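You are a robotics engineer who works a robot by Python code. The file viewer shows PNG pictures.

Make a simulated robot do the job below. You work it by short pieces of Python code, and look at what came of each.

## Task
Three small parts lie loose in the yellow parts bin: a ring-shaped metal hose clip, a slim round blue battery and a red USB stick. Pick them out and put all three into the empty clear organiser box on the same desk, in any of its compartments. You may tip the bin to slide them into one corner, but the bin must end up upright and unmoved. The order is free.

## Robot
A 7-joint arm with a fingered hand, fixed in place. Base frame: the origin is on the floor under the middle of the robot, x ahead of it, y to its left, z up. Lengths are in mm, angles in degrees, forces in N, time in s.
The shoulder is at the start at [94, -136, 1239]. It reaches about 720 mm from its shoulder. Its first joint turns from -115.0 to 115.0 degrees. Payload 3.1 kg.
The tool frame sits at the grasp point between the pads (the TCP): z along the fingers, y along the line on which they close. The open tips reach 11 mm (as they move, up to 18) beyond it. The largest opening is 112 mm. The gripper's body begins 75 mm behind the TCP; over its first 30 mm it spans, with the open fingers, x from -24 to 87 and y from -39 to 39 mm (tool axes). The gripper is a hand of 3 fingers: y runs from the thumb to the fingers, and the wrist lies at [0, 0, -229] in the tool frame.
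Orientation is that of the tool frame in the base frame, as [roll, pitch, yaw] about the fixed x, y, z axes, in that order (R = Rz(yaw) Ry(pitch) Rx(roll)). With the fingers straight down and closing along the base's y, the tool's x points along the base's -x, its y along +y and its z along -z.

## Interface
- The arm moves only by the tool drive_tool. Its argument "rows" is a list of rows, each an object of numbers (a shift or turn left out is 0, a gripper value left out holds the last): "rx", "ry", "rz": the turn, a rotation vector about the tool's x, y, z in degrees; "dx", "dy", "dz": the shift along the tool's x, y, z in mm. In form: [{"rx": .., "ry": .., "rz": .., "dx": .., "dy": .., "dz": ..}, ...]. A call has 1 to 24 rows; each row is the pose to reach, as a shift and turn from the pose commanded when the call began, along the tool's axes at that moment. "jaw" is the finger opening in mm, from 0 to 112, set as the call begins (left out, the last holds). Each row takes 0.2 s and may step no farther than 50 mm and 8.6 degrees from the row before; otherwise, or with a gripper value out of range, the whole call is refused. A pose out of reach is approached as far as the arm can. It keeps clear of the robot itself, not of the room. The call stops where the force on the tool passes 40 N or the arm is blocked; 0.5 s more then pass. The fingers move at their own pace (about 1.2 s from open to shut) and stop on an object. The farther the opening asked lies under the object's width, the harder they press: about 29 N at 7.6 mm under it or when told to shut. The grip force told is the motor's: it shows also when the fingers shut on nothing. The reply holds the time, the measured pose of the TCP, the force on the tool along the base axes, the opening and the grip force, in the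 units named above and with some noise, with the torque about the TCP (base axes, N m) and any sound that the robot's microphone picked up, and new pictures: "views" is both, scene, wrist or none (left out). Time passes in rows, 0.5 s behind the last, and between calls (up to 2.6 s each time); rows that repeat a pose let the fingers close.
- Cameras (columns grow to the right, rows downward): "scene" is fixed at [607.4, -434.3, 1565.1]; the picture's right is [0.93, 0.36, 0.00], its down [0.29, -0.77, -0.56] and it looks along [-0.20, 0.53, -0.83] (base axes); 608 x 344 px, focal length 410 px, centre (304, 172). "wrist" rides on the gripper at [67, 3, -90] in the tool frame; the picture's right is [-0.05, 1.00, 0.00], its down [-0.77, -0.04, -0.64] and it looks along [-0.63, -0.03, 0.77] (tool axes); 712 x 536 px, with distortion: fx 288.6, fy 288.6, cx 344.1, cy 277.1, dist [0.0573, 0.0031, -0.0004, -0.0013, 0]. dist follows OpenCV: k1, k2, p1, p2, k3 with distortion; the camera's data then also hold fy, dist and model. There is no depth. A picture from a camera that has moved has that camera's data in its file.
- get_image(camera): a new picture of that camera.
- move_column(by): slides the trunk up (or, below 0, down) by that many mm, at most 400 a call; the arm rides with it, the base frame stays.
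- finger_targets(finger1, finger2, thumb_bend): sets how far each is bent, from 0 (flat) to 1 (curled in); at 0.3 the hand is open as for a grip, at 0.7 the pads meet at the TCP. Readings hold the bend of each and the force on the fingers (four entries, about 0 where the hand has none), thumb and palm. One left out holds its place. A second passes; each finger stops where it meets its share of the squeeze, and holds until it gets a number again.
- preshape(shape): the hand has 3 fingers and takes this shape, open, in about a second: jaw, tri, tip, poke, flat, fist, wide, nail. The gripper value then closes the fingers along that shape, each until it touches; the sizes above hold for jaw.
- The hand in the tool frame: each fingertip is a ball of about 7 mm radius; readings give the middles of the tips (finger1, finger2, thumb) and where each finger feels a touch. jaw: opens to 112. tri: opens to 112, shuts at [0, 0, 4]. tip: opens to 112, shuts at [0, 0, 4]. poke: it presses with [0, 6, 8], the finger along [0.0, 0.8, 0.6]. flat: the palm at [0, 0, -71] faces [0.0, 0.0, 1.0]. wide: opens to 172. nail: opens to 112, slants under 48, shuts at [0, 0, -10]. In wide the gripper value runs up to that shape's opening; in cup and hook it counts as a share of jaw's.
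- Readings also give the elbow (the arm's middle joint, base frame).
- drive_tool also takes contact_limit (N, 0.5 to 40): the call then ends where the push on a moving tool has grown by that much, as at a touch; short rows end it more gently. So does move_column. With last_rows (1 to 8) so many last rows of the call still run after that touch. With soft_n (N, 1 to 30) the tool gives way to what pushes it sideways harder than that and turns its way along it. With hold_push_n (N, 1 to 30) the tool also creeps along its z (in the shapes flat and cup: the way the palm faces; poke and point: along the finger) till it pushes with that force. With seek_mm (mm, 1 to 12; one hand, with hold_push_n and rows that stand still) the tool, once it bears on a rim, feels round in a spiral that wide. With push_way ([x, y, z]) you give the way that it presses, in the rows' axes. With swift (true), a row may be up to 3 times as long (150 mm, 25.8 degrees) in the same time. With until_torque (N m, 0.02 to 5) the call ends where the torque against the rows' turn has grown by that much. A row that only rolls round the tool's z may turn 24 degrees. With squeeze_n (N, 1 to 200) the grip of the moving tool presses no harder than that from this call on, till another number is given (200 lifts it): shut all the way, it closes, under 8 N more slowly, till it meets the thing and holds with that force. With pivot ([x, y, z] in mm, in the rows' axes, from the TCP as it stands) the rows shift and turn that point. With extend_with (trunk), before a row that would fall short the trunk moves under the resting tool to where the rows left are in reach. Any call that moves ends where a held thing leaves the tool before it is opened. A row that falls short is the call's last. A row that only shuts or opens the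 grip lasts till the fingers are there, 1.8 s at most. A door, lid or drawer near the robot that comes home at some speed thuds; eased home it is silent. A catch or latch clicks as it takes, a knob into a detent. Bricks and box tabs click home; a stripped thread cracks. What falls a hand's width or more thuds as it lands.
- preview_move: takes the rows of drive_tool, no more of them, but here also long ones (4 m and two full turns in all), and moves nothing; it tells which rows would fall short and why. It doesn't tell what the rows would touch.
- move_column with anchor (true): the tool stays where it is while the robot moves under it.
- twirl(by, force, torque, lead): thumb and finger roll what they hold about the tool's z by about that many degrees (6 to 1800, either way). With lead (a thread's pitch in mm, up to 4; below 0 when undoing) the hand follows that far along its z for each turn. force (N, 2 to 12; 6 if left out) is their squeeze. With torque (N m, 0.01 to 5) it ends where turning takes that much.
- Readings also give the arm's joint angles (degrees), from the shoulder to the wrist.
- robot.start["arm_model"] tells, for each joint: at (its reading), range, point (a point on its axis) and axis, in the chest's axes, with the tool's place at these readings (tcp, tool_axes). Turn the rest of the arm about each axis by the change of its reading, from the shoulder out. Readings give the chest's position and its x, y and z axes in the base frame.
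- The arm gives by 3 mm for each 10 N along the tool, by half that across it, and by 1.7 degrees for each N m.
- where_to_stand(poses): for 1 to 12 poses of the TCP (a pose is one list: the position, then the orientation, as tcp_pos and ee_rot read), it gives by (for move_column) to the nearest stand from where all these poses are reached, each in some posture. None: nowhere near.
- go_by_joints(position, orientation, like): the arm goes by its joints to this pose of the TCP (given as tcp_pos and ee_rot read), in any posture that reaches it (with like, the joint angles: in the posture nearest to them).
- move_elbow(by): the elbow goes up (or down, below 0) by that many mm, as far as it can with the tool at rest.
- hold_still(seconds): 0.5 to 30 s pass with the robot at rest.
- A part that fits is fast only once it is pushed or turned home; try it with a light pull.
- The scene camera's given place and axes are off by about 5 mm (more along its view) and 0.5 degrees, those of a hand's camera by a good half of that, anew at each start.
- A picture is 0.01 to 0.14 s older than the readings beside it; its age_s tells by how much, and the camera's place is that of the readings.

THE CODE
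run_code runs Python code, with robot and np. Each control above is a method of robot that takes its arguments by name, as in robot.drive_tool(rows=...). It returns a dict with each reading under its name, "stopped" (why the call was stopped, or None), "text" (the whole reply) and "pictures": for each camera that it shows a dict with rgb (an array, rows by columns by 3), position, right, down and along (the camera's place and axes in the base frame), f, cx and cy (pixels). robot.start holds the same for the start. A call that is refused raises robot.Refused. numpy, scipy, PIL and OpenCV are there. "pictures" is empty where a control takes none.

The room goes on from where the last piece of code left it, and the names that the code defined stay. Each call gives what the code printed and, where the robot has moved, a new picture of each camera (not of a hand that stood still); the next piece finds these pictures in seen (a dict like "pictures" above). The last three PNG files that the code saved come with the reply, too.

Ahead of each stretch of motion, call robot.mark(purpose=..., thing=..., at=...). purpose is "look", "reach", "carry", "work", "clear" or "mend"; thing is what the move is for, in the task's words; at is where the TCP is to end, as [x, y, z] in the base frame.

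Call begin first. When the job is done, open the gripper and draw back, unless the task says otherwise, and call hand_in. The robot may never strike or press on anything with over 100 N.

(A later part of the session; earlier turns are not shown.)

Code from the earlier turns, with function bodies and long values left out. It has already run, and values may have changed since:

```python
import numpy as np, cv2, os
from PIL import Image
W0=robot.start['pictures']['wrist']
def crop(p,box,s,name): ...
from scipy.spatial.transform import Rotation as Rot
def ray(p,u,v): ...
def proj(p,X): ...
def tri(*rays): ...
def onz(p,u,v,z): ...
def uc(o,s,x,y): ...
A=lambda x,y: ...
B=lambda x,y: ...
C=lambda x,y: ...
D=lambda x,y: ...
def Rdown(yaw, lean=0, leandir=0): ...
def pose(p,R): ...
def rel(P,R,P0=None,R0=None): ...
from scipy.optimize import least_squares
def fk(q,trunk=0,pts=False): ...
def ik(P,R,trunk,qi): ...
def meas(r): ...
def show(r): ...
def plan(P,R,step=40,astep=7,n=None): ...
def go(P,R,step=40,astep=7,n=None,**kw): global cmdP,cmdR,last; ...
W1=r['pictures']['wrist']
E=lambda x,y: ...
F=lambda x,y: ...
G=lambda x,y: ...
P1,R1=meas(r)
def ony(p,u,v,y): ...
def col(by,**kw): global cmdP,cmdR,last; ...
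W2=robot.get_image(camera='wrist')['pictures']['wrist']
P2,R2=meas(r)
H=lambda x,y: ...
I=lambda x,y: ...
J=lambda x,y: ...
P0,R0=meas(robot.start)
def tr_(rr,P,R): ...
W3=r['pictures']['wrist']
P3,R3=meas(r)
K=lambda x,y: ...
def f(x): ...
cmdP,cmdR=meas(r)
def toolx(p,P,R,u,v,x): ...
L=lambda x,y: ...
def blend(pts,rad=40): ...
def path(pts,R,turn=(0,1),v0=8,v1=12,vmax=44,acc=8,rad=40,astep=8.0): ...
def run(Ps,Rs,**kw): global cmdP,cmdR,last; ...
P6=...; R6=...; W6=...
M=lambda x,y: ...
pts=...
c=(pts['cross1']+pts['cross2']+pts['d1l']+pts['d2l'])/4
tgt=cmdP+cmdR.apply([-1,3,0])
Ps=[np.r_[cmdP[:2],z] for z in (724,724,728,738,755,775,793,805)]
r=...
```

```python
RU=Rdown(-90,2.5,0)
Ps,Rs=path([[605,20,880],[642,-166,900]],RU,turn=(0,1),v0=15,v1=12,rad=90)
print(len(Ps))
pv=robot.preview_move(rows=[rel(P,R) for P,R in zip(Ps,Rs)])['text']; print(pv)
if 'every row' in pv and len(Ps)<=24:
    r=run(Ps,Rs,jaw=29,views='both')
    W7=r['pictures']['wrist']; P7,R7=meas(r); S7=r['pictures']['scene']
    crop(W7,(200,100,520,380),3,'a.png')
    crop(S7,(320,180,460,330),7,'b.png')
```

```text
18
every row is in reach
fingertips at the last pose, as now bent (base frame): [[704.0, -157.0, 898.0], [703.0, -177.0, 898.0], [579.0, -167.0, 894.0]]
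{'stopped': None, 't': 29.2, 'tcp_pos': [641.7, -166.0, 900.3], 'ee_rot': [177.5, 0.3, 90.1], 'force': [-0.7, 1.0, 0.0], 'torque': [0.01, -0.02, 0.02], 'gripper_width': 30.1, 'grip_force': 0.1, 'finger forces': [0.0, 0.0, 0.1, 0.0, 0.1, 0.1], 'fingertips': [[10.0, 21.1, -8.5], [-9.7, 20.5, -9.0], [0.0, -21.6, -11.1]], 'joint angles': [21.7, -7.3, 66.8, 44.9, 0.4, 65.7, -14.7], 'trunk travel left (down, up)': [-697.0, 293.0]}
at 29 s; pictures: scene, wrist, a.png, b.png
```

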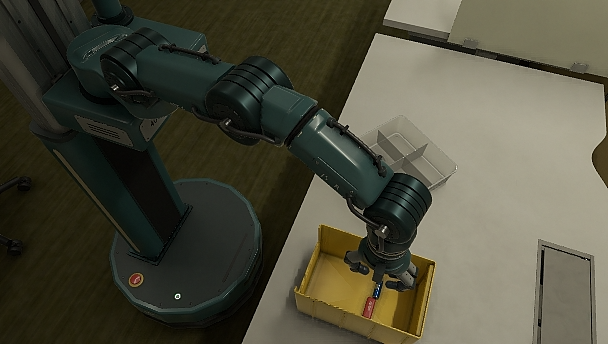

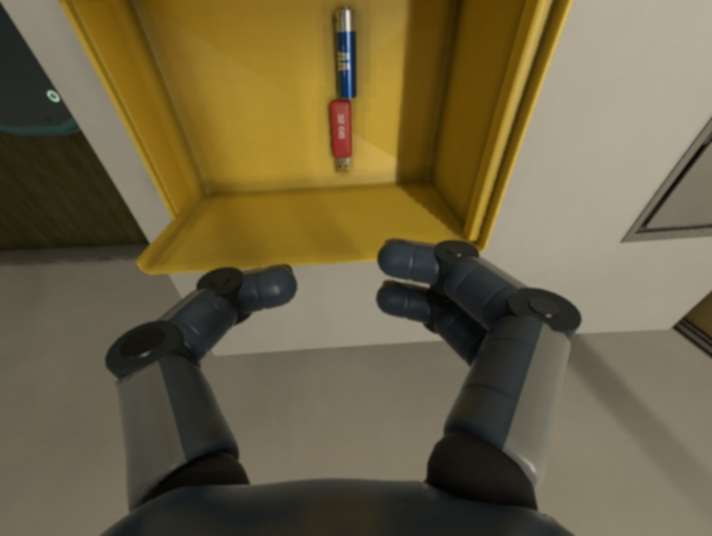

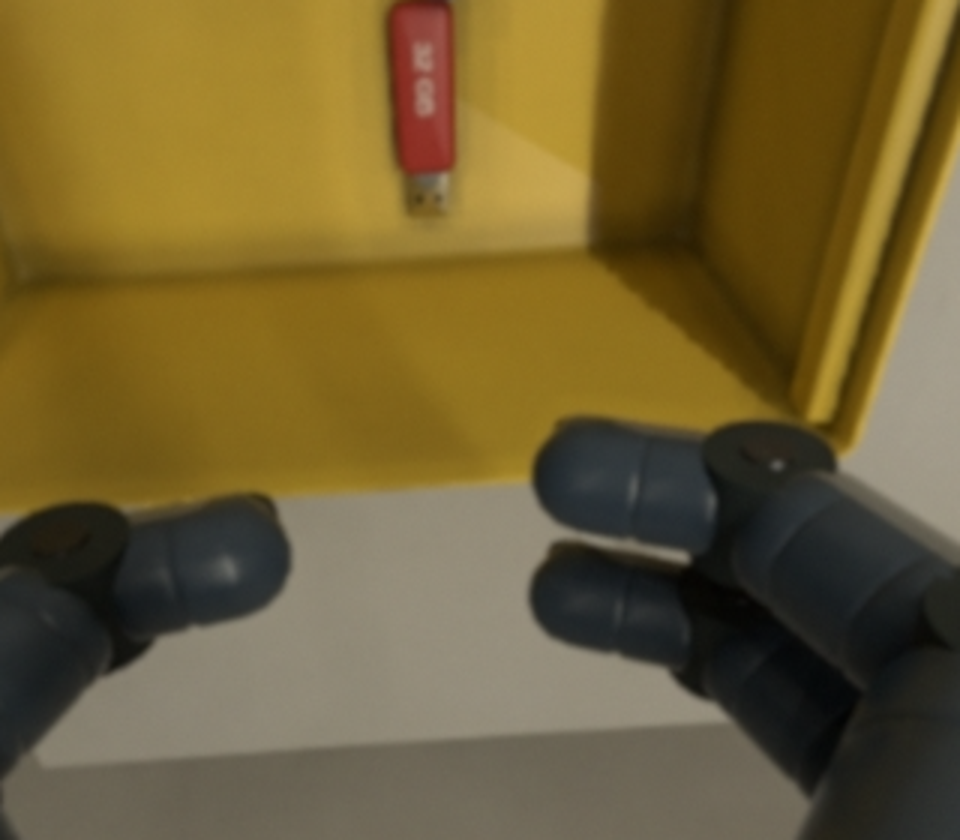

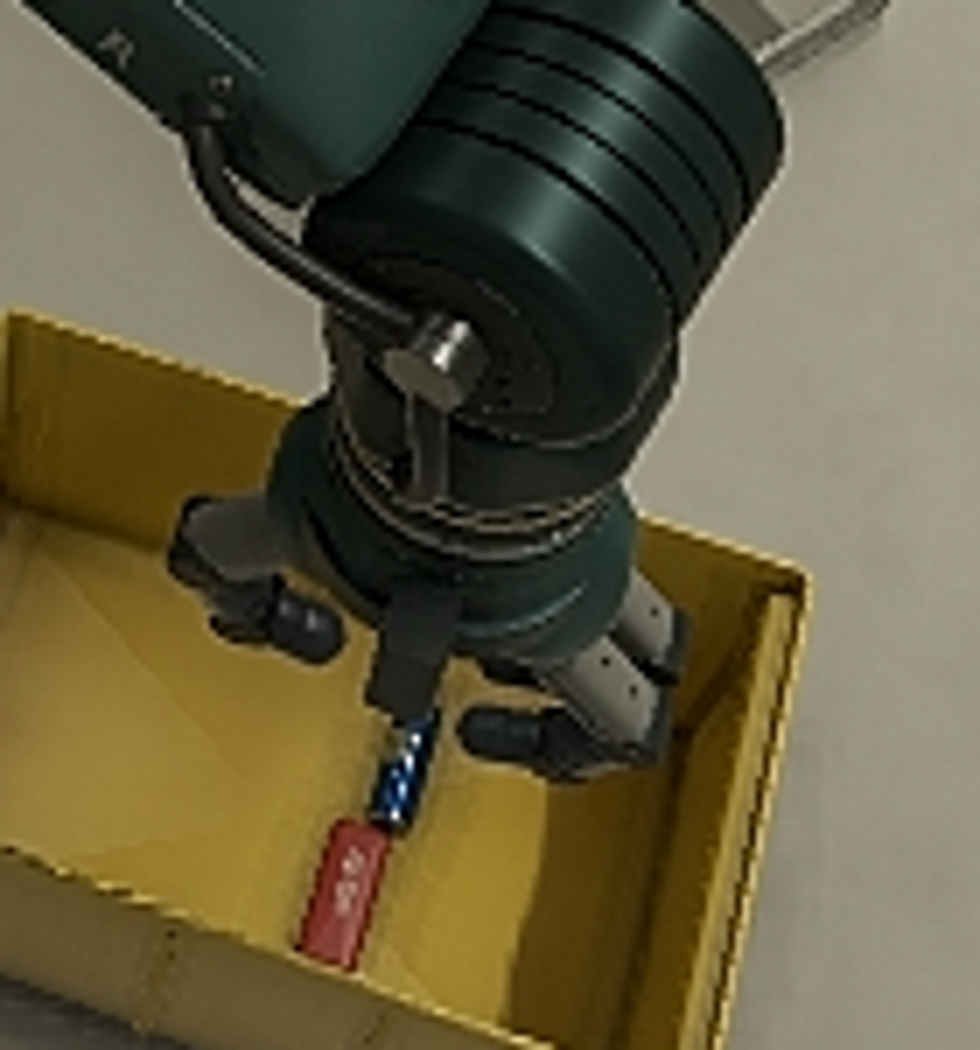

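```python
crop(W7,(310,0,380,180),6,'a.png')
crop(W7,(120,170,520,330),3,'b.png')
im=Image.new('RGB',(1200,900))
for i,(p,box) in enumerate([(W2,(35,65,85,115)),(W2,(600,30,650,80)),(W2,(245,410,295,460)),(W1,(205,35,255,85)),(W1,(425,25,475,75)),(W1,(270,275,320,325)),(W1,(385,275,435,325)),(W7,(125,235,175,285)),(W7,(455,215,505,265))]):
    im.paste(Image.fromarray(p['rgb']).crop(box).resize((300,300),Image.BICUBIC),((i%4)*300,(i//4)*300))
im.save('c.png')
```

```text
at 29 s; pictures: a.png, b.png, c.png
```

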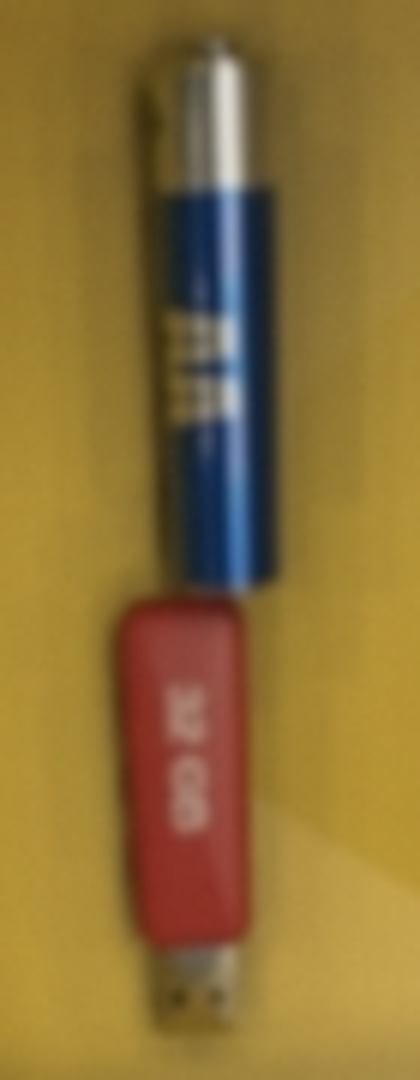

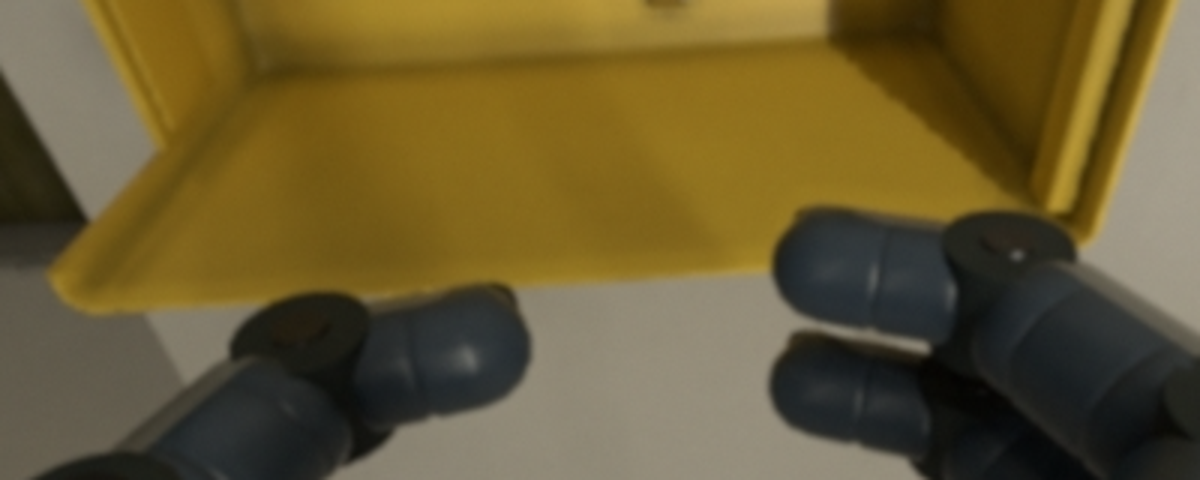

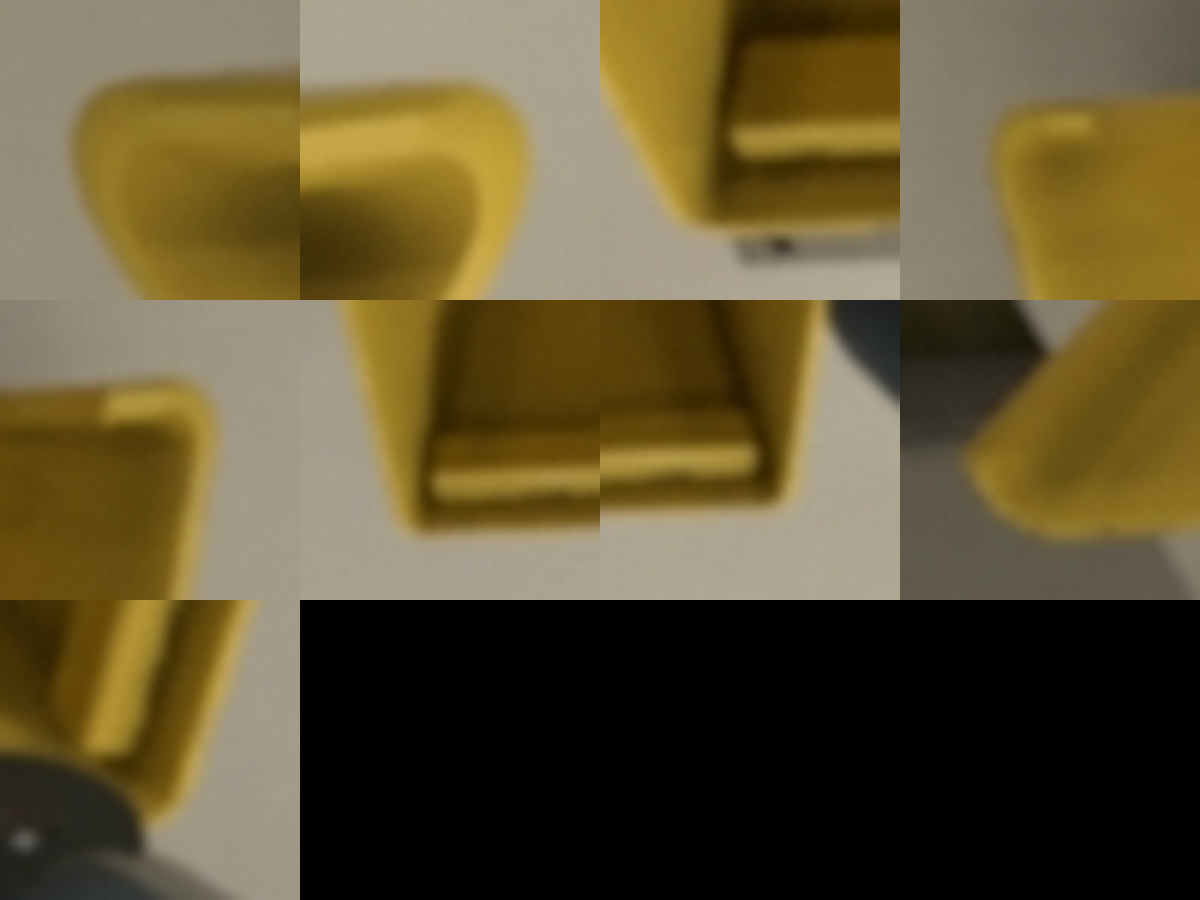

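```python
N=lambda x,y:uc((310,0),6,x,y); O=lambda x,y:uc((120,170),3,x,y)
def T(o,i,x,y): return uc(o,6,x-(i%4)*300,y-(i//4)*300)
views={0:(W0,P0,R0),1:(W1,P1,R1),2:(W2,P2,R2),3:(W3,P3,R3),6:(W6,P6,R6),7:(W7,P7,R7)}
feat={
'fy-':{2:T((35,65),0,92,100),1:T((205,35),3,1005,118),7:T((125,235),7,1005,520),0:C(168,570)},
'fy+':{2:T((600,30),1,508,103),1:T((425,25),4,203,390)},
'by-':{2:T((245,410),2,685,222),1:T((270,275),5,408,528),7:T((455,215),8,168,815),0:C(185,1060)},
'ledge-':{2:T((245,410),2,735,128),1:T((270,275),5,432,475),7:T((455,215),8,88,750)},
'usbtip':{3:K(172,718),2:H(197,700),1:E(160,878),0:C(228,543),7:N(197,1033)},
'usbtxt':{3:K(423,737),2:H(417,714),1:E(407,887),7:N(189,760)},
'AA':{3:K(707,762),2:H(664,735),1:E(688,915),7:N(205,368)},
'battip':{3:K(884,745),2:H(818,722),1:E(865,900),0:C(582,565),7:N(213,45)},
'cross1':{6:M(178,307),1:L(703,480),0:D(315,605)},
'cross2':{6:M(406,486),1:L(872,683)},
'd1l':{6:(391,42),0:D(810,355)},'ls':{6:(20,55),1:L(517,265)}}
tips=[(7,[10.0,21.1,-8.5],O(830,263)),(7,[-9.7,20.5,-9.0],O(818,385)),(7,[0,-21.6,-11.1],O(472,347)),(3,[10.3,36,5],K(845,340)),(3,[-9.4,35.8,5],K(813,495)),(3,[0.1,-36.6,3.6],K(115,452))]
def corr(p,R,x):
    q=dict(p); dR=R*Rot.from_rotvec(np.radians(x[3:6]))*R.inv()
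    q['position']=p['position']+R.apply(x[:3])
    for k in('right','down','along'): q[k]=dR.apply(p[k])
    return q
names=list(feat)
X0=np.array([tri(*[ray(views[k][0],*uv) for k,uv in feat[n].items()])[0] for n in names])
def f(x):
    res=[x[:3]/3,x[3:6]/0.3]; V={k:corr(v[0],v[2],x) for k,v in views.items()}
    for n,X in zip(names,x[6:].reshape(-1,3)):
        for k,uv in feat[n].items(): res.append((proj(V[k],X)[0]-uv)/1.0)
    for k,t,uv in tips: res.append((proj(V[k],views[k][1]+views[k][2].apply(t))[0]-uv)/1.5)
    return np.concatenate(res)
s=least_squares(f,np.r_[np.zeros(6),X0.ravel()]); CAL=s.x[:6]; print(CAL,np.sqrt(np.mean(s.fun**2)),s.fun[-12:])
for n,X in zip(names,s.x[6:].reshape(-1,3)): print(n,X)
V={k:corr(v[0],v[2],CAL) for k,v in views.items()}
zt=s.x[8]
print('rim W2 inner/outer',[onz(V[2],*uv,zt).round(1).tolist() for uv in (T((35,65),0,72,145),T((35,65),0,118,180),T((600,30),1,480,190),T((600,30),1,530,150))])
print('rim W7',[onz(V[7],*O(*uv),zt).round(1).tolist() for uv in ((200,307),(650,281))])
print('floor W7',[onz(V[7],*O(*uv),709.5).round(1).tolist() for uv in ((300,75),(700,50))])
print('floor W2',[onz(V[2],*uv,709.5).round(1).tolist() for uv in ((275,262),(431,205),(283,301),(416,298))])
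print('usb',[onz(V[7],*N(*uv),715).round(1).tolist() for uv in ((118,640),(246,640),(142,925),(253,925),(185,600),(197,945))])
print('bat',[onz(V[7],*N(*uv),716.7).round(1).tolist() for uv in ((155,200),(272,200),(168,570),(279,570),(222,590),(213,50))])
```

```text
[ 1.66  3.23 -1.02 -0.03 -0.01 -0.02] 0.7363777838231856 [ 1.78 -1.07  1.08 -0.33  3.5   0.62 -2.43 -0.1  -1.67  0.66 -1.63  1.48]
fy- [ 508.67 -214.11  830.05]
fy+ [508.56 -69.77 827.69]
by- [ 739.7  -215.25  829.17]
ledge- [ 732.13 -209.75  821.98]
usbtip [ 648.16 -195.13  714.92]
usbtxt [ 648.81 -156.01  720.13]
AA [ 653.05 -113.44  723.17]
battip [654.97 -86.16 719.13]
cross1 [581.93 144.03 757.63]
cross2 [631.75 213.37 755.47]
d1l [499.69 205.06 754.27]
ls [538.18  82.3  758.07]
rim W2 inner/outer [[510.2, -216.0, 830.1], [511.4, -215.0, 830.1], [511.0, -70.9, 830.1], [509.9, -69.8, 830.1]]
rim W7 [[535.6, -217.0, 830.1], [638.3, -217.3, 830.1]]
floor W7 [[525.2, -213.9, 709.5], [658.2, -212.7, 709.5]]
floor W2 [[653.6, -209.8, 709.5], [604.3, -76.5, 709.5], [702.8, -211.4, 709.5], [704.7, -76.8, 709.5]]
usb [[640.0, -142.3, 715.0], [657.6, -143.2, 715.0], [640.6, -179.1, 715.0], [657.5, -180.0, 715.0], [649.4, -138.2, 715.0], [648.8, -182.4, 715.0]]
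bat [[648.0, -98.7, 716.7], [661.9, -99.3, 716.7], [647.3, -134.5, 716.7], [662.1, -135.2, 716.7], [654.4, -137.0, 716.7], [655.4, -86.8, 716.7]]
at 29 s; pictures: none, as the robot has not moved
```

```python
r=col(-150)
W8=robot.get_image(camera='wrist')['pictures']['wrist']; S8=robot.get_image(camera='scene')['pictures']['scene']
P8,R8=meas(r)
crop(W8,(240,50,460,330),4,'a.png')
crop(S8,(320,210,460,344),7,'b.png')
```

```text
{'stopped': None, 't': 31.8, 'tcp_pos': [641.2, -166.5, 753.1], 'ee_rot': [177.5, 0.3, 90.2], 'force': [0.0, -0.7, -0.6], 'torque': [0.03, -0.01, 0.05], 'gripper_width': 30.1, 'grip_force': 0.0, 'finger forces': [0.0, 0.0, 0.0, 0.1, 0.1, 0.0], 'fingertips': [[10.0, 21.1, -8.5], [-9.7, 20.5, -9.0], [0.0, -21.6, -11.1]], 'joint angles': [23.4, -9.5, 67.2, 44.0, 0.4, 66.2, -14.2], 'trunk travel left (down, up)': [-547.0, 443.0]}
at 32 s; pictures: scene, wrist, a.png, b.png
```

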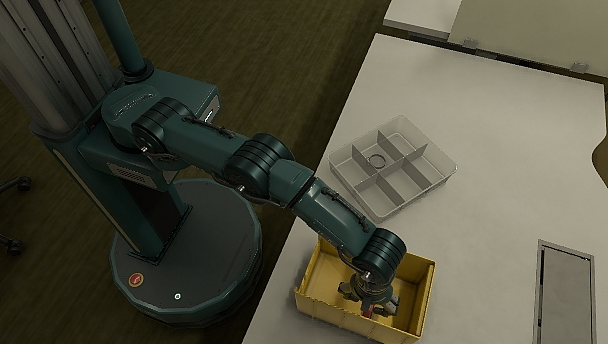

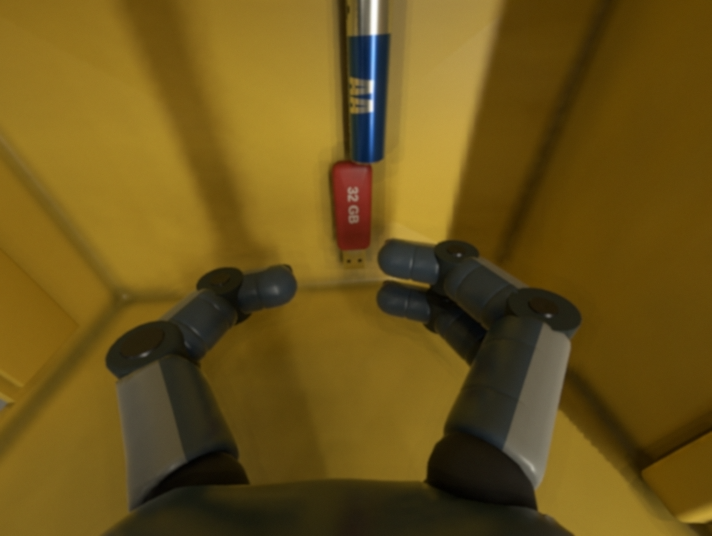

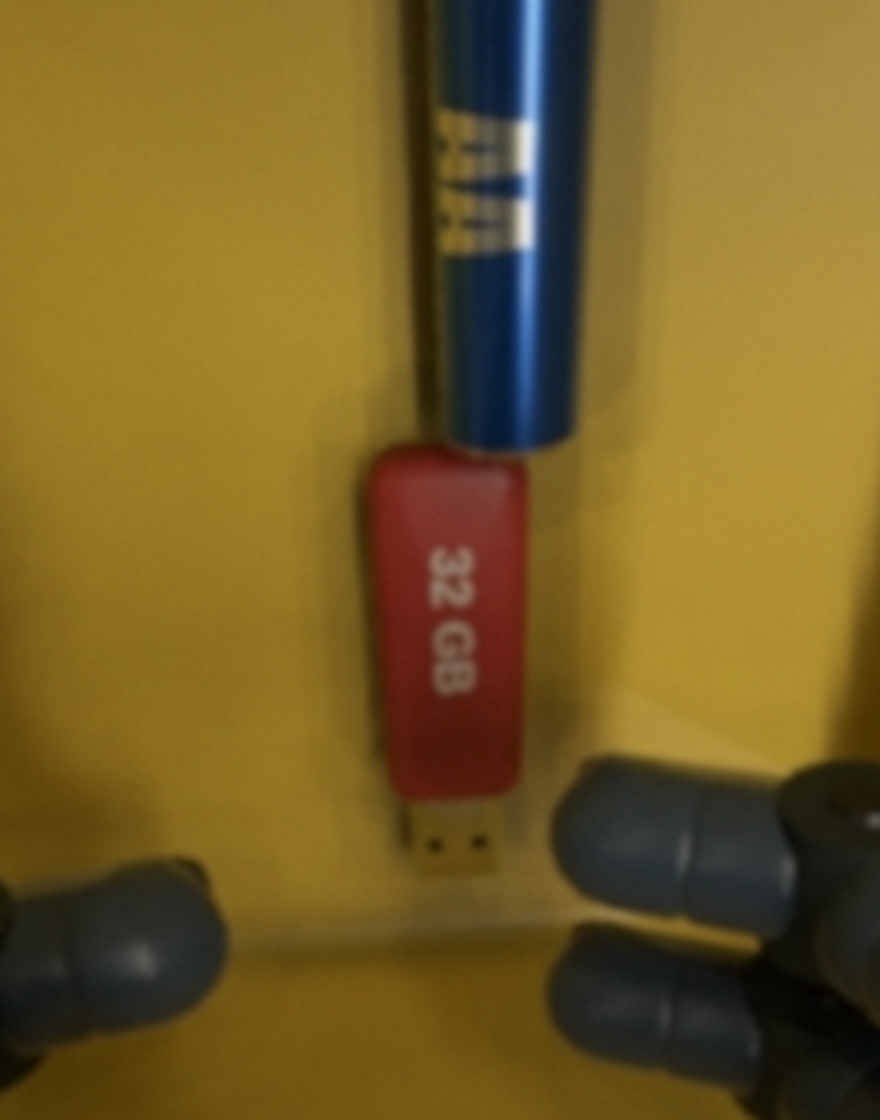

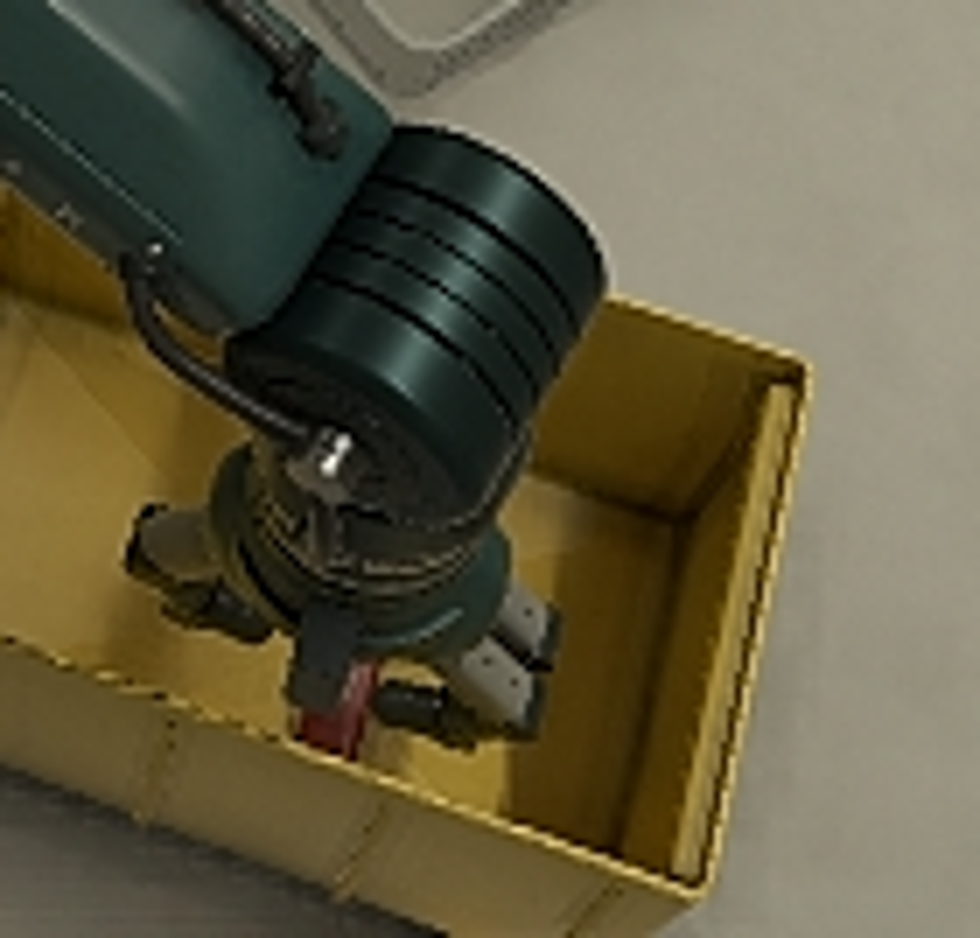

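```python
Q=lambda x,y:uc((240,50),4,x,y)
V8=corr(W8,R8,CAL)
u=np.array([onz(V8,*Q(*uv),715) for uv in ((370,490),(527,490),(390,770),(522,770),(455,800),(457,875))]); print(u)
print('bat',[onz(V8,*Q(*uv),716.7).round(1).tolist() for uv in ((427,50),(595,50),(440,400),(577,400))])
print('txt',*tri(ray(V8,*Q(452,622)),ray(V[3],*K(423,737))))
# where the fingertips are, as this camera sees them (tool frame)
for n,uv,x in [('f1',(625,835),10),('f2',(612,993),-9.7),('th',(148,945),0)]:
    print(n,toolx(V8,P8,R8,*Q(*uv),x))
RU3=Rdown(-90,3,0)
print(robot.preview_move(rows=[rel([649.7,-167,z],RU3) for z in (735,720,700)])['text'])
print(cmdP)
```

```text
[[ 641.18 -142.28  715.  ]
 [ 658.44 -143.31  715.  ]
 [ 641.2  -178.4   715.  ]
 [ 658.45 -179.65  715.  ]
 [ 649.56 -183.72  715.  ]
 [ 649.55 -196.4   715.  ]]
bat [[648.8, -105.1, 716.7], [663.4, -105.8, 716.7], [649.1, -133.0, 716.7], [663.2, -133.8, 716.7]]
txt [ 649.51 -155.94  719.65] [0.1, 0.1]
f1 [10.   20.96 -8.04]
f2 [-9.7 21.1 -7.2]
th [  0.   -22.59  -8.73]
every row is in reach
fingertips at the last pose, as now bent (base frame): [[670.0, -157.0, 711.0], [670.0, -177.0, 711.0], [626.0, -167.0, 711.0]]
[ 642. -166.  750.]
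at 32 s; pictures: scene, wrist
```

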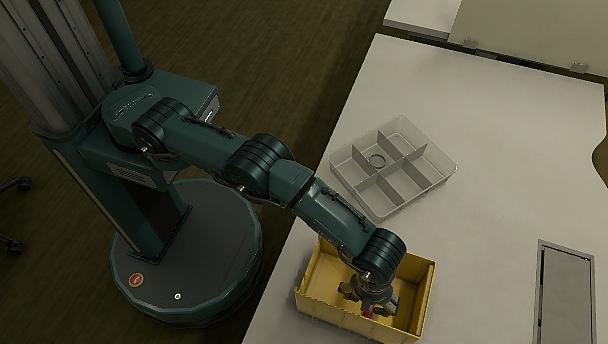

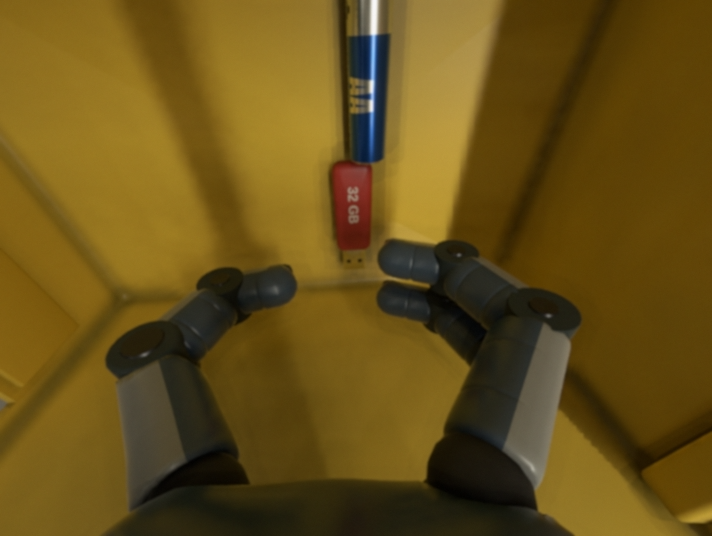

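```python
cmdP=P8.copy()
Ps=[[646,-167.5,747],[650,-168,738],[651,-168,728],[651,-168,719],[651,-168,714]]+[[651,-168,z] for z in np.arange(712,699,-1.5)]
Rs=[Rdown(-90,2.75,0)]+[RU3]*(len(Ps)-1)
r=run(Ps,Rs,contact_limit=2.5,views='both')
W9=r['pictures']['wrist']; P9,R9=meas(r)
crop(W9,(240,120,460,360),4,'a.png')
```

```text
{'stopped': "stopped in row 10: the force on the tool changed by as much as was asked; the commanded pose now lies on the row's line, as far along as the tool got", 't': 34.9, 'tcp_pos': [651.1, -166.7, 705.7], 'ee_rot': [177.2, 0.1, 90.2], 'force': [0.1, -0.6, 0.3], 'torque': [-0.02, 0.01, 0.01], 'gripper_width': 30.1, 'grip_force': 0.2, 'finger forces': [0.0, 0.1, 0.0, 0.0, 0.6, 0.0], 'fingertips': [[10.0, 21.1, -8.5], [-9.7, 20.5, -9.0], [0.0, -21.6, -11.1]], 'joint angles': [20.6, -5.8, 78.3, 32.7, 0.7, 66.1, -15.2], 'trunk travel left (down, up)': [-549.0, 441.0]}
at 35 s; pictures: scene, wrist, a.png
```

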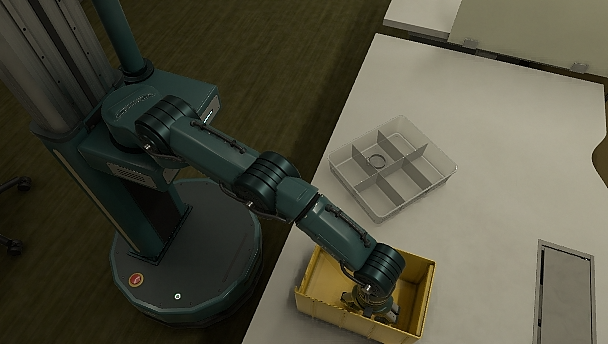

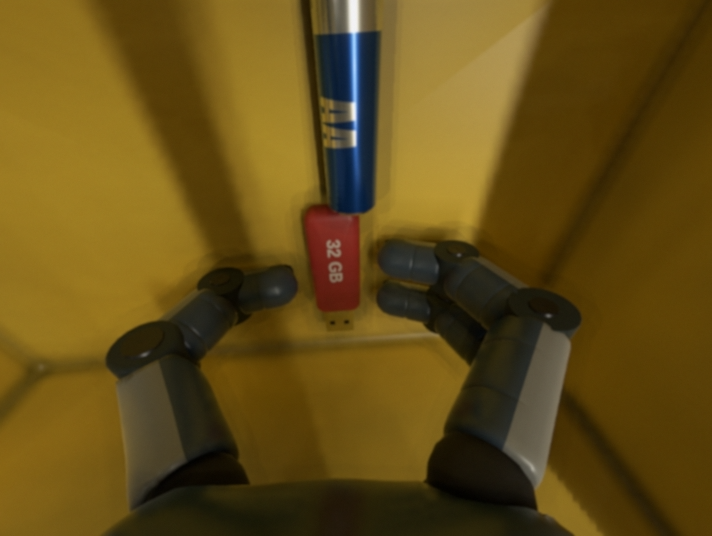

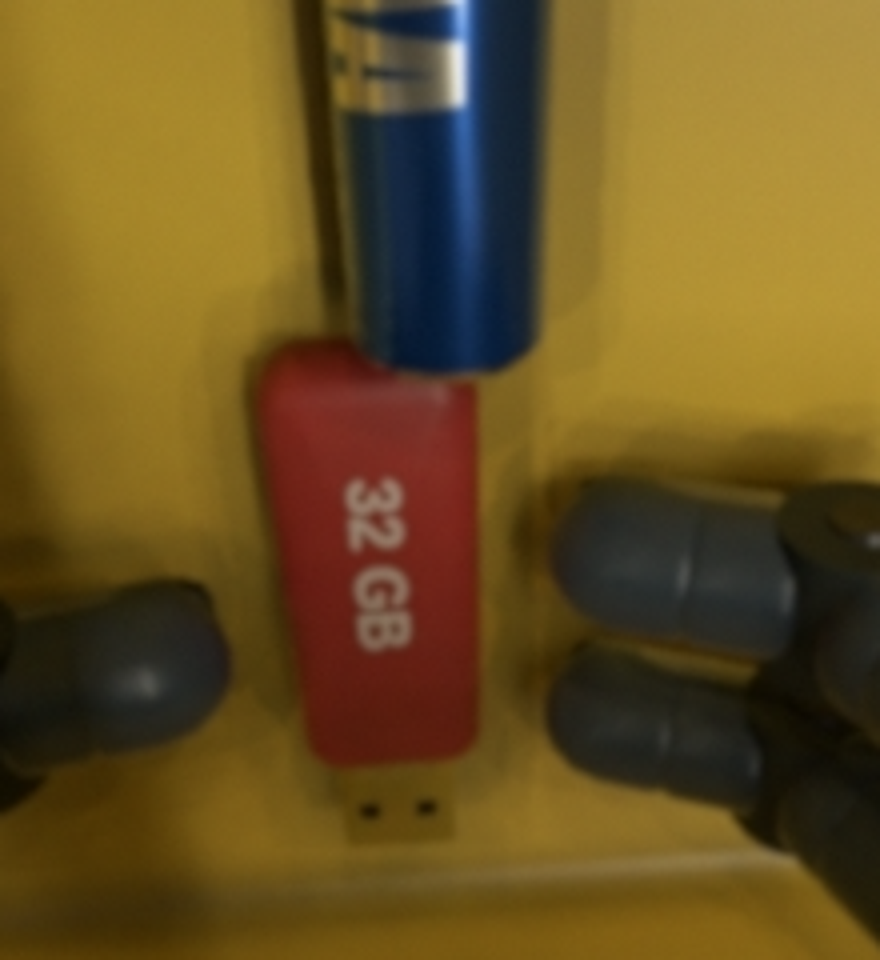

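```python
r=robot.drive_tool(rows=[{'dz':0}]*4,jaw=0,squeeze_n=5,hold_push_n=3,views='wrist'); print(r['text'])
cmdP,cmdR=meas(r)
W10=r['pictures']['wrist']; P10,R10=meas(r)
crop(W10,(240,120,460,360),4,'a.png')
```

```text
t: 37.3
tcp_pos: [651.2, -167.9, 706.8]
ee_rot: [177.1, 0.1, 90.1]
force: [-0.3, -1.0, 2.7]
mean force: [-0.07, -0.86, 3.05]
torque: [0.01, 0.02, 0.0]
gripper_width: 13.8
grip_force: 5.2
shape: nail
bend: [0.72, 0.72, 0.52]
finger forces: [2.4, 2.3, 0.1, 0.1, 6.3, 0.1]
fingertips: [[9.9, 12.5, -9.6], [-10.0, 12.0, -10.2], [0.6, -15.9, -11.4]]
touch: [[10.1, 7.3, -10.6], [-10.5, 6.7, -9.7], [-0.2, -12.5, -8.8]]
joint angles: [20.4, -5.6, 78.6, 32.2, 0.7, 66.2, -15.2]
elbow: [421.9, -109.5, 986.0]
joints allow a turn about the tool's z of: [190.0, -160.0]
trunk travel left (down, up): [-549.0, 441.0]
chest position: [1.5, -0.9, 972.5]
chest axes: [[1.0, 0.0, -0.0019], [0.0, 1.0, -0.0001], [0.0019, 0.0001, 1.0]]
at 37 s; pictures: scene, wrist, a.png
```

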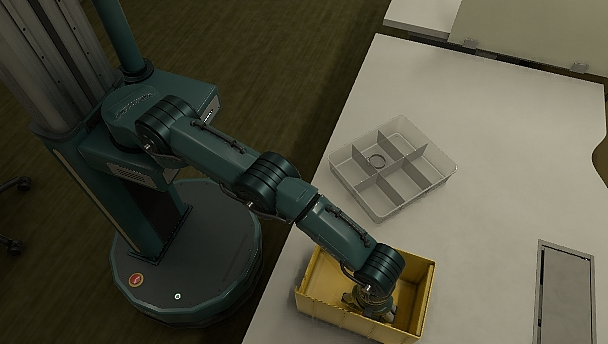

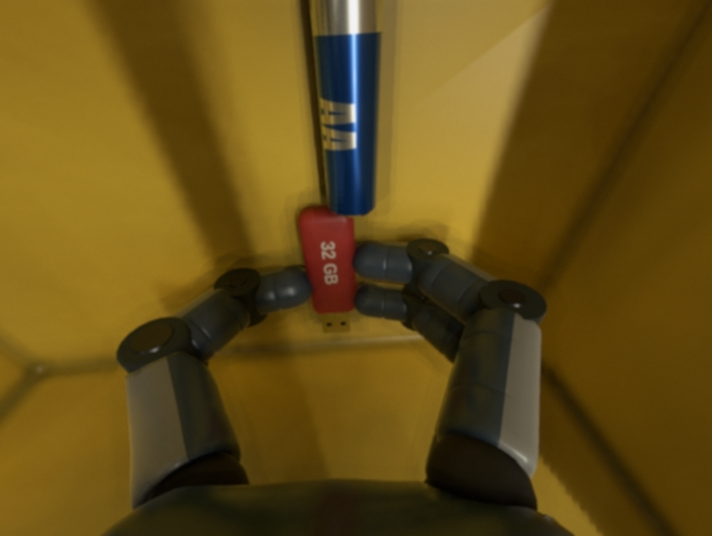

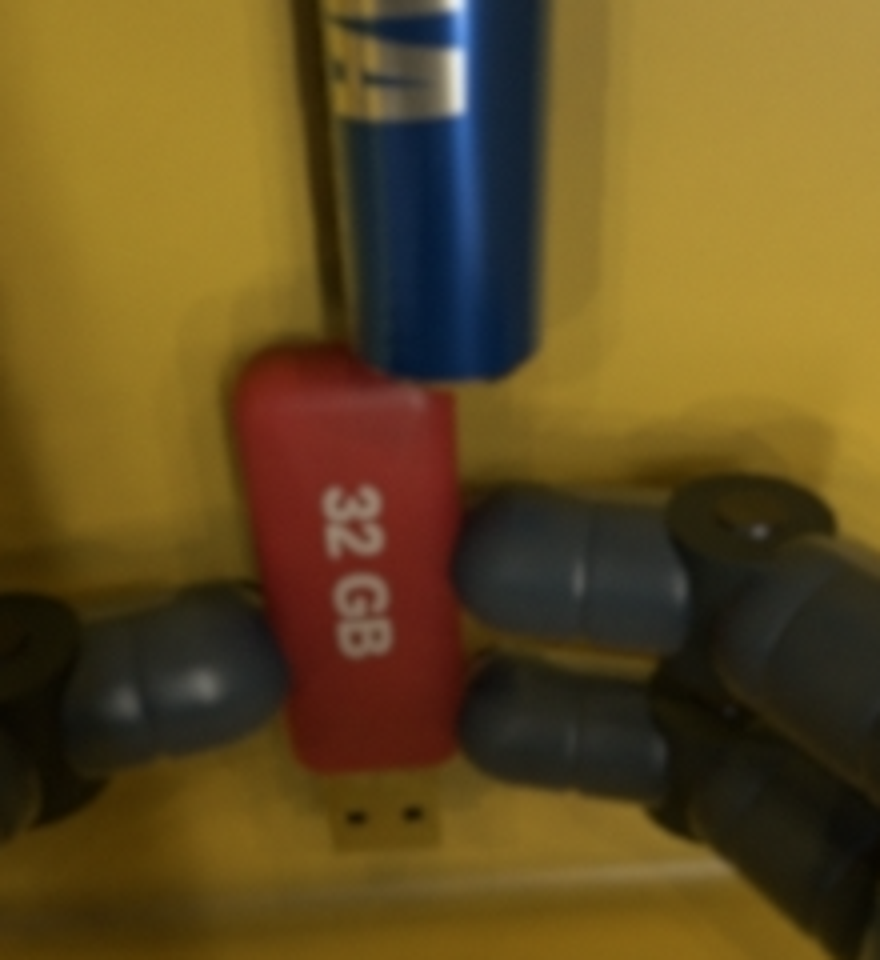

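```python
V10=corr(W10,R10,CAL); V9=corr(W9,R9,CAL)
for n,p,P,R,l in [('14',V10,P10,R10,[(237,277,7),(215,283,5),(150,335,9),(118,352,6),(140,480,3),(428,246,17),(449,246,15),(513,294,19),(546,305,16),(536,470,13)]),('30',V9,P9,R9,[(220,277,7),(197,284,5),(142,339,9),(107,358,6),(456,248,17),(479,250,15),(543,303,19),(580,316,16)])]:
    print(n,[toolx(p,P,R,*a).round(0).tolist() for a in l])
# capsule model at about 22 mm opening: (y,z,r) of tip, distal knuckle, middle knuckle, base
th=[(-19,-11,7),(-35,-15,8.5),(-48,-41,10),(-28,-71,10)]; fi=[(17,-9.5,7),(33,-14,8),(47,-39,9.5),(27,-71,10)]
sp=[]
for ch,xs in ((th,[0]),(fi,[-10,10])):
    for a,b in zip(ch,ch[1:]):
        for t in np.linspace(0,1,8):
            y,z,rr=np.array(a)*(1-t)+np.array(b)*t
            for x in xs: sp.append((x,y,z,rr))
sp=np.array(sp)
c1=np.array([582,144.]); e2=np.array([0.816,-0.578]); e1=np.array([0.578,0.816])
def clear(xy,z,R,lo1,hi1,lo2,hi2):
    # walls: (limit at top, limit at floor, top height)
    X=R.apply(sp[:,:3])+np.r_[xy,z]; a=(X[:,:2]-c1)@e1; b=(X[:,:2]-c1)@e2; m=1e9
    for co,(top,bot,h),sg in ((a,lo1,1),(a,hi1,-1),(b,lo2,1),(b,hi2,-1)):
        lim=bot+(top-bot)*np.clip((X[:,2]-709)/(h-709),0,1); d=sg*(co-lim); dz=np.maximum(X[:,2]-h,0)
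        m=min(m,(np.where(dz>0,np.hypot(np.maximum(d,0),dz),d)-sp[:,3]).min())
    return m
from scipy.optimize import minimize
N1=((-77,-69,762),(-1,-1,756),(1,1,756),(99,90,762)); N2=((-77,-69,762),(-1,-1,756),(-99,-90,762),(-1,-1,756)); M2=((1,1,756),(83,83,756),(1,1,756),(99,90,762))
for nm,Cc,x0,yaws in (('N1',N1,[600,85],(-90,-95,-100)),('M2',M2,[646,150],(-85,-90)),('N2',N2,[520,141],(70,80,85,90))):
  for yaw in yaws:
    o=[]
    for z in (710,716,722,728,734):
        s=minimize(lambda xy:-clear(xy,z,Rdown(yaw),*Cc),x0,method='Nelder-Mead',options=dict(initial_simplex=np.array([x0,np.add(x0,[3,0]),np.add(x0,[0,3])],float))); o.append((z,round(-s.fun,1),s.x.round(0).tolist()))
    print(nm,yaw,o)
```

```text
14 [[7.0, -36.0, -10.0], [5.0, -44.0, -11.0], [9.0, -51.0, -37.0], [6.0, -60.0, -40.0], [3.0, -39.0, -69.0], [17.0, 30.0, -10.0], [15.0, 38.0, -8.0], [19.0, 45.0, -36.0], [16.0, 54.0, -37.0], [13.0, 34.0, -72.0]]
30 [[7.0, -41.0, -15.0], [5.0, -49.0, -16.0], [9.0, -51.0, -42.0], [6.0, -59.0, -46.0], [17.0, 37.0, -18.0], [15.0, 44.0, -17.0], [19.0, 48.0, -44.0], [16.0, 56.0, -46.0]]
N1 -90 [(710, np.float64(-4.1), [596.0, 83.0]), (716, np.float64(-3.7), [596.0, 82.0]), (722, np.float64(-2.5), [596.0, 83.0]), (728, np.float64(-0.5), [596.0, 83.0]), (734, np.float64(1.6), [594.0, 84.0])]
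N1 -95 [(710, np.float64(-5.4), [598.0, 85.0]), (716, np.float64(-4.8), [599.0, 85.0]), (722, np.float64(-3.0), [598.0, 85.0]), (728, np.float64(-0.7), [596.0, 84.0]), (734, np.float64(2.0), [596.0, 83.0])]
N1 -100 [(710, np.float64(-6.9), [600.0, 87.0]), (716, np.float64(-6.4), [599.0, 86.0]), (722, np.float64(-4.4), [599.0, 87.0]), (728, np.float64(-1.9), [599.0, 88.0]), (734, np.float64(0.8), [599.0, 87.0])]
M2 -85 [(710, np.float64(-3.3), [642.0, 149.0]), (716, np.float64(-3.3), [643.0, 148.0]), (722, np.float64(-1.4), [643.0, 148.0]), (728, np.float64(0.8), [642.0, 148.0]), (734, np.float64(3.1), [642.0, 149.0])]
M2 -90 [(710, np.float64(-3.5), [644.0, 151.0]), (716, np.float64(-3.0), [644.0, 150.0]), (722, np.float64(-1.3), [643.0, 150.0]), (728, np.float64(0.8), [642.0, 150.0]), (734, np.float64(3.5), [642.0, 149.0])]
N2 70 [(710, np.float64(-9.0), [521.0, 142.0]), (716, np.float64(-8.3), [520.0, 141.0]), (722, np.float64(-6.0), [522.0, 141.0]), (728, np.float64(-3.6), [522.0, 141.0]), (734, np.float64(-0.7), [521.0, 141.0])]
N2 80 [(710, np.float64(-6.9), [521.0, 141.0]), (716, np.float64(-6.4), [521.0, 141.0]), (722, np.float64(-4.4), [522.0, 141.0]), (728, np.float64(-1.9), [523.0, 141.0]), (734, np.float64(0.8), [522.0, 140.0])]
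N2 85 [(710, np.float64(-5.4), [522.0, 141.0]), (716, np.float64(-4.8), [522.0, 141.0]), (722, np.float64(-3.0), [522.0, 140.0]), (728, np.float64(-0.7), [524.0, 141.0]), (734, np.float64(2.0), [525.0, 144.0])]
N2 90 [(710, np.float64(-4.3), [524.0, 143.0]), (716, np.float64(-3.8), [523.0, 143.0]), (722, np.float64(-2.3), [524.0, 143.0]), (728, np.float64(-0.5), [524.0, 143.0]), (734, np.float64(1.4), [524.0, 143.0])]
at 37 s; pictures: none, as the robot has not moved
```

```python
M3=((84,84,756),(162,154,762),(-99,-90,762),(-1,-1,756))
for nm,Cc,x0,yaws in (('N1',N1,[600,85],(-80,-90,-105,-125,-145,-155)),('M2',M2,[646,150],(-75,-85,-95,-110,-125)),('N2',N2,[520,141],(20,30,40,55,70,85,100))):
  for yaw in yaws:
    o=[]
    for z in (728,732,736,740):
        s=minimize(lambda xy:-clear(xy,z,Rdown(yaw),*Cc),x0,method='Nelder-Mead',options=dict(initial_simplex=np.array([x0,np.add(x0,[3,0]),np.add(x0,[0,3])],float))); o.append((z,round(float(-s.fun),1),s.x.round(0).tolist()))
    print(nm,yaw,o)
```

```text
N1 -80 [(728, -5.1, [604.0, 79.0]), (732, -3.6, [602.0, 80.0]), (736, -2.0, [601.0, 80.0]), (740, -0.5, [602.0, 80.0])]
N1 -90 [(728, -0.5, [596.0, 83.0]), (732, 0.9, [595.0, 84.0]), (736, 2.3, [596.0, 83.0]), (740, 3.6, [596.0, 83.0])]
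N1 -105 [(728, -2.8, [600.0, 88.0]), (732, -0.9, [600.0, 88.0]), (736, 1.0, [600.0, 88.0]), (740, 2.9, [600.0, 87.0])]
N1 -125 [(728, -3.8, [600.0, 86.0]), (732, -1.7, [600.0, 86.0]), (736, 0.3, [600.0, 85.0]), (740, 2.2, [600.0, 85.0])]
N1 -145 [(728, -2.9, [600.0, 88.0]), (732, -1.0, [600.0, 88.0]), (736, 0.9, [600.0, 88.0]), (740, 2.8, [600.0, 88.0])]
N1 -155 [(728, -0.9, [599.0, 88.0]), (732, 0.9, [599.0, 88.0]), (736, 2.7, [600.0, 88.0]), (740, 4.6, [599.0, 88.0])]
M2 -75 [(728, -3.4, [649.0, 145.0]), (732, -1.7, [649.0, 145.0]), (736, -0.0, [649.0, 145.0]), (740, 1.7, [650.0, 144.0])]
M2 -85 [(728, 0.8, [642.0, 148.0]), (732, 2.3, [641.0, 149.0]), (736, 3.8, [643.0, 148.0]), (740, 5.3, [643.0, 148.0])]
M2 -95 [(728, -0.7, [645.0, 153.0]), (732, 1.1, [645.0, 153.0]), (736, 2.9, [645.0, 153.0]), (740, 4.7, [644.0, 151.0])]
M2 -110 [(728, -3.6, [646.0, 152.0]), (732, -1.5, [645.0, 151.0]), (736, 0.4, [645.0, 151.0]), (740, 2.3, [646.0, 152.0])]
M2 -125 [(728, -3.8, [646.0, 151.0]), (732, -1.7, [646.0, 151.0]), (736, 0.3, [646.0, 150.0]), (740, 2.2, [646.0, 151.0])]
N2 20 [(728, -0.2, [520.0, 137.0]), (732, 1.2, [521.0, 136.0]), (736, 2.6, [521.0, 136.0]), (740, 3.9, [520.0, 137.0])]
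N2 30 [(728, -2.1, [523.0, 141.0]), (732, -0.2, [522.0, 140.0]), (736, 1.7, [523.0, 141.0]), (740, 3.6, [522.0, 140.0])]
N2 40 [(728, -3.6, [521.0, 141.0]), (732, -1.6, [521.0, 140.0]), (736, 0.4, [522.0, 141.0]), (740, 2.3, [521.0, 140.0])]
N2 55 [(728, -3.8, [520.0, 141.0]), (732, -1.7, [521.0, 141.0]), (736, 0.3, [521.0, 142.0]), (740, 2.2, [520.0, 141.0])]
N2 70 [(728, -3.6, [522.0, 141.0]), (732, -1.5, [522.0, 141.0]), (736, 0.4, [521.0, 140.0]), (740, 2.3, [521.0, 140.0])]
N2 85 [(728, -0.7, [524.0, 141.0]), (732, 1.1, [524.0, 142.0]), (736, 2.9, [525.0, 144.0]), (740, 4.7, [524.0, 143.0])]
N2 100 [(728, -5.5, [522.0, 144.0]), (732, -3.9, [521.0, 145.0]), (736, -2.3, [522.0, 144.0]), (740, -0.7, [522.0, 144.0])]
at 37 s; pictures: none, as the robot has not moved
```

```python
robot.mark(purpose='carry',thing='USB stick',at=[597,85,737])
Ps=[[cmdP[0]-dx,cmdP[1],z] for dx,z in ((0,713),(0,721),(0,729),(0,737),(1,747),(2,759),(4,772))]
r=run(Ps,[cmdR]*len(Ps),views='both')
crop(r['pictures']['wrist'],(240,120,460,360),4,'a.png')
```

```text
{'stopped': None, 't': 39.2, 'tcp_pos': [646.9, -166.7, 770.5], 'ee_rot': [177.1, 0.1, 90.1], 'force': [-0.1, 0.3, -0.1], 'torque': [-0.02, 0.01, 0.02], 'gripper_width': 13.1, 'grip_force': 5.1, 'finger forces': [2.0, 2.1, 0.0, 0.0, 4.2, 0.0], 'fingertips': [[9.8, 11.2, -9.1], [-10.1, 12.4, -9.7], [0.2, -17.1, -11.6]], 'joint angles': [21.5, -6.9, 67.4, 38.7, 0.7, 71.0, -14.9], 'trunk travel left (down, up)': [-549.0, 441.0]}
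at 39 s; pictures: scene, wrist, a.png
```

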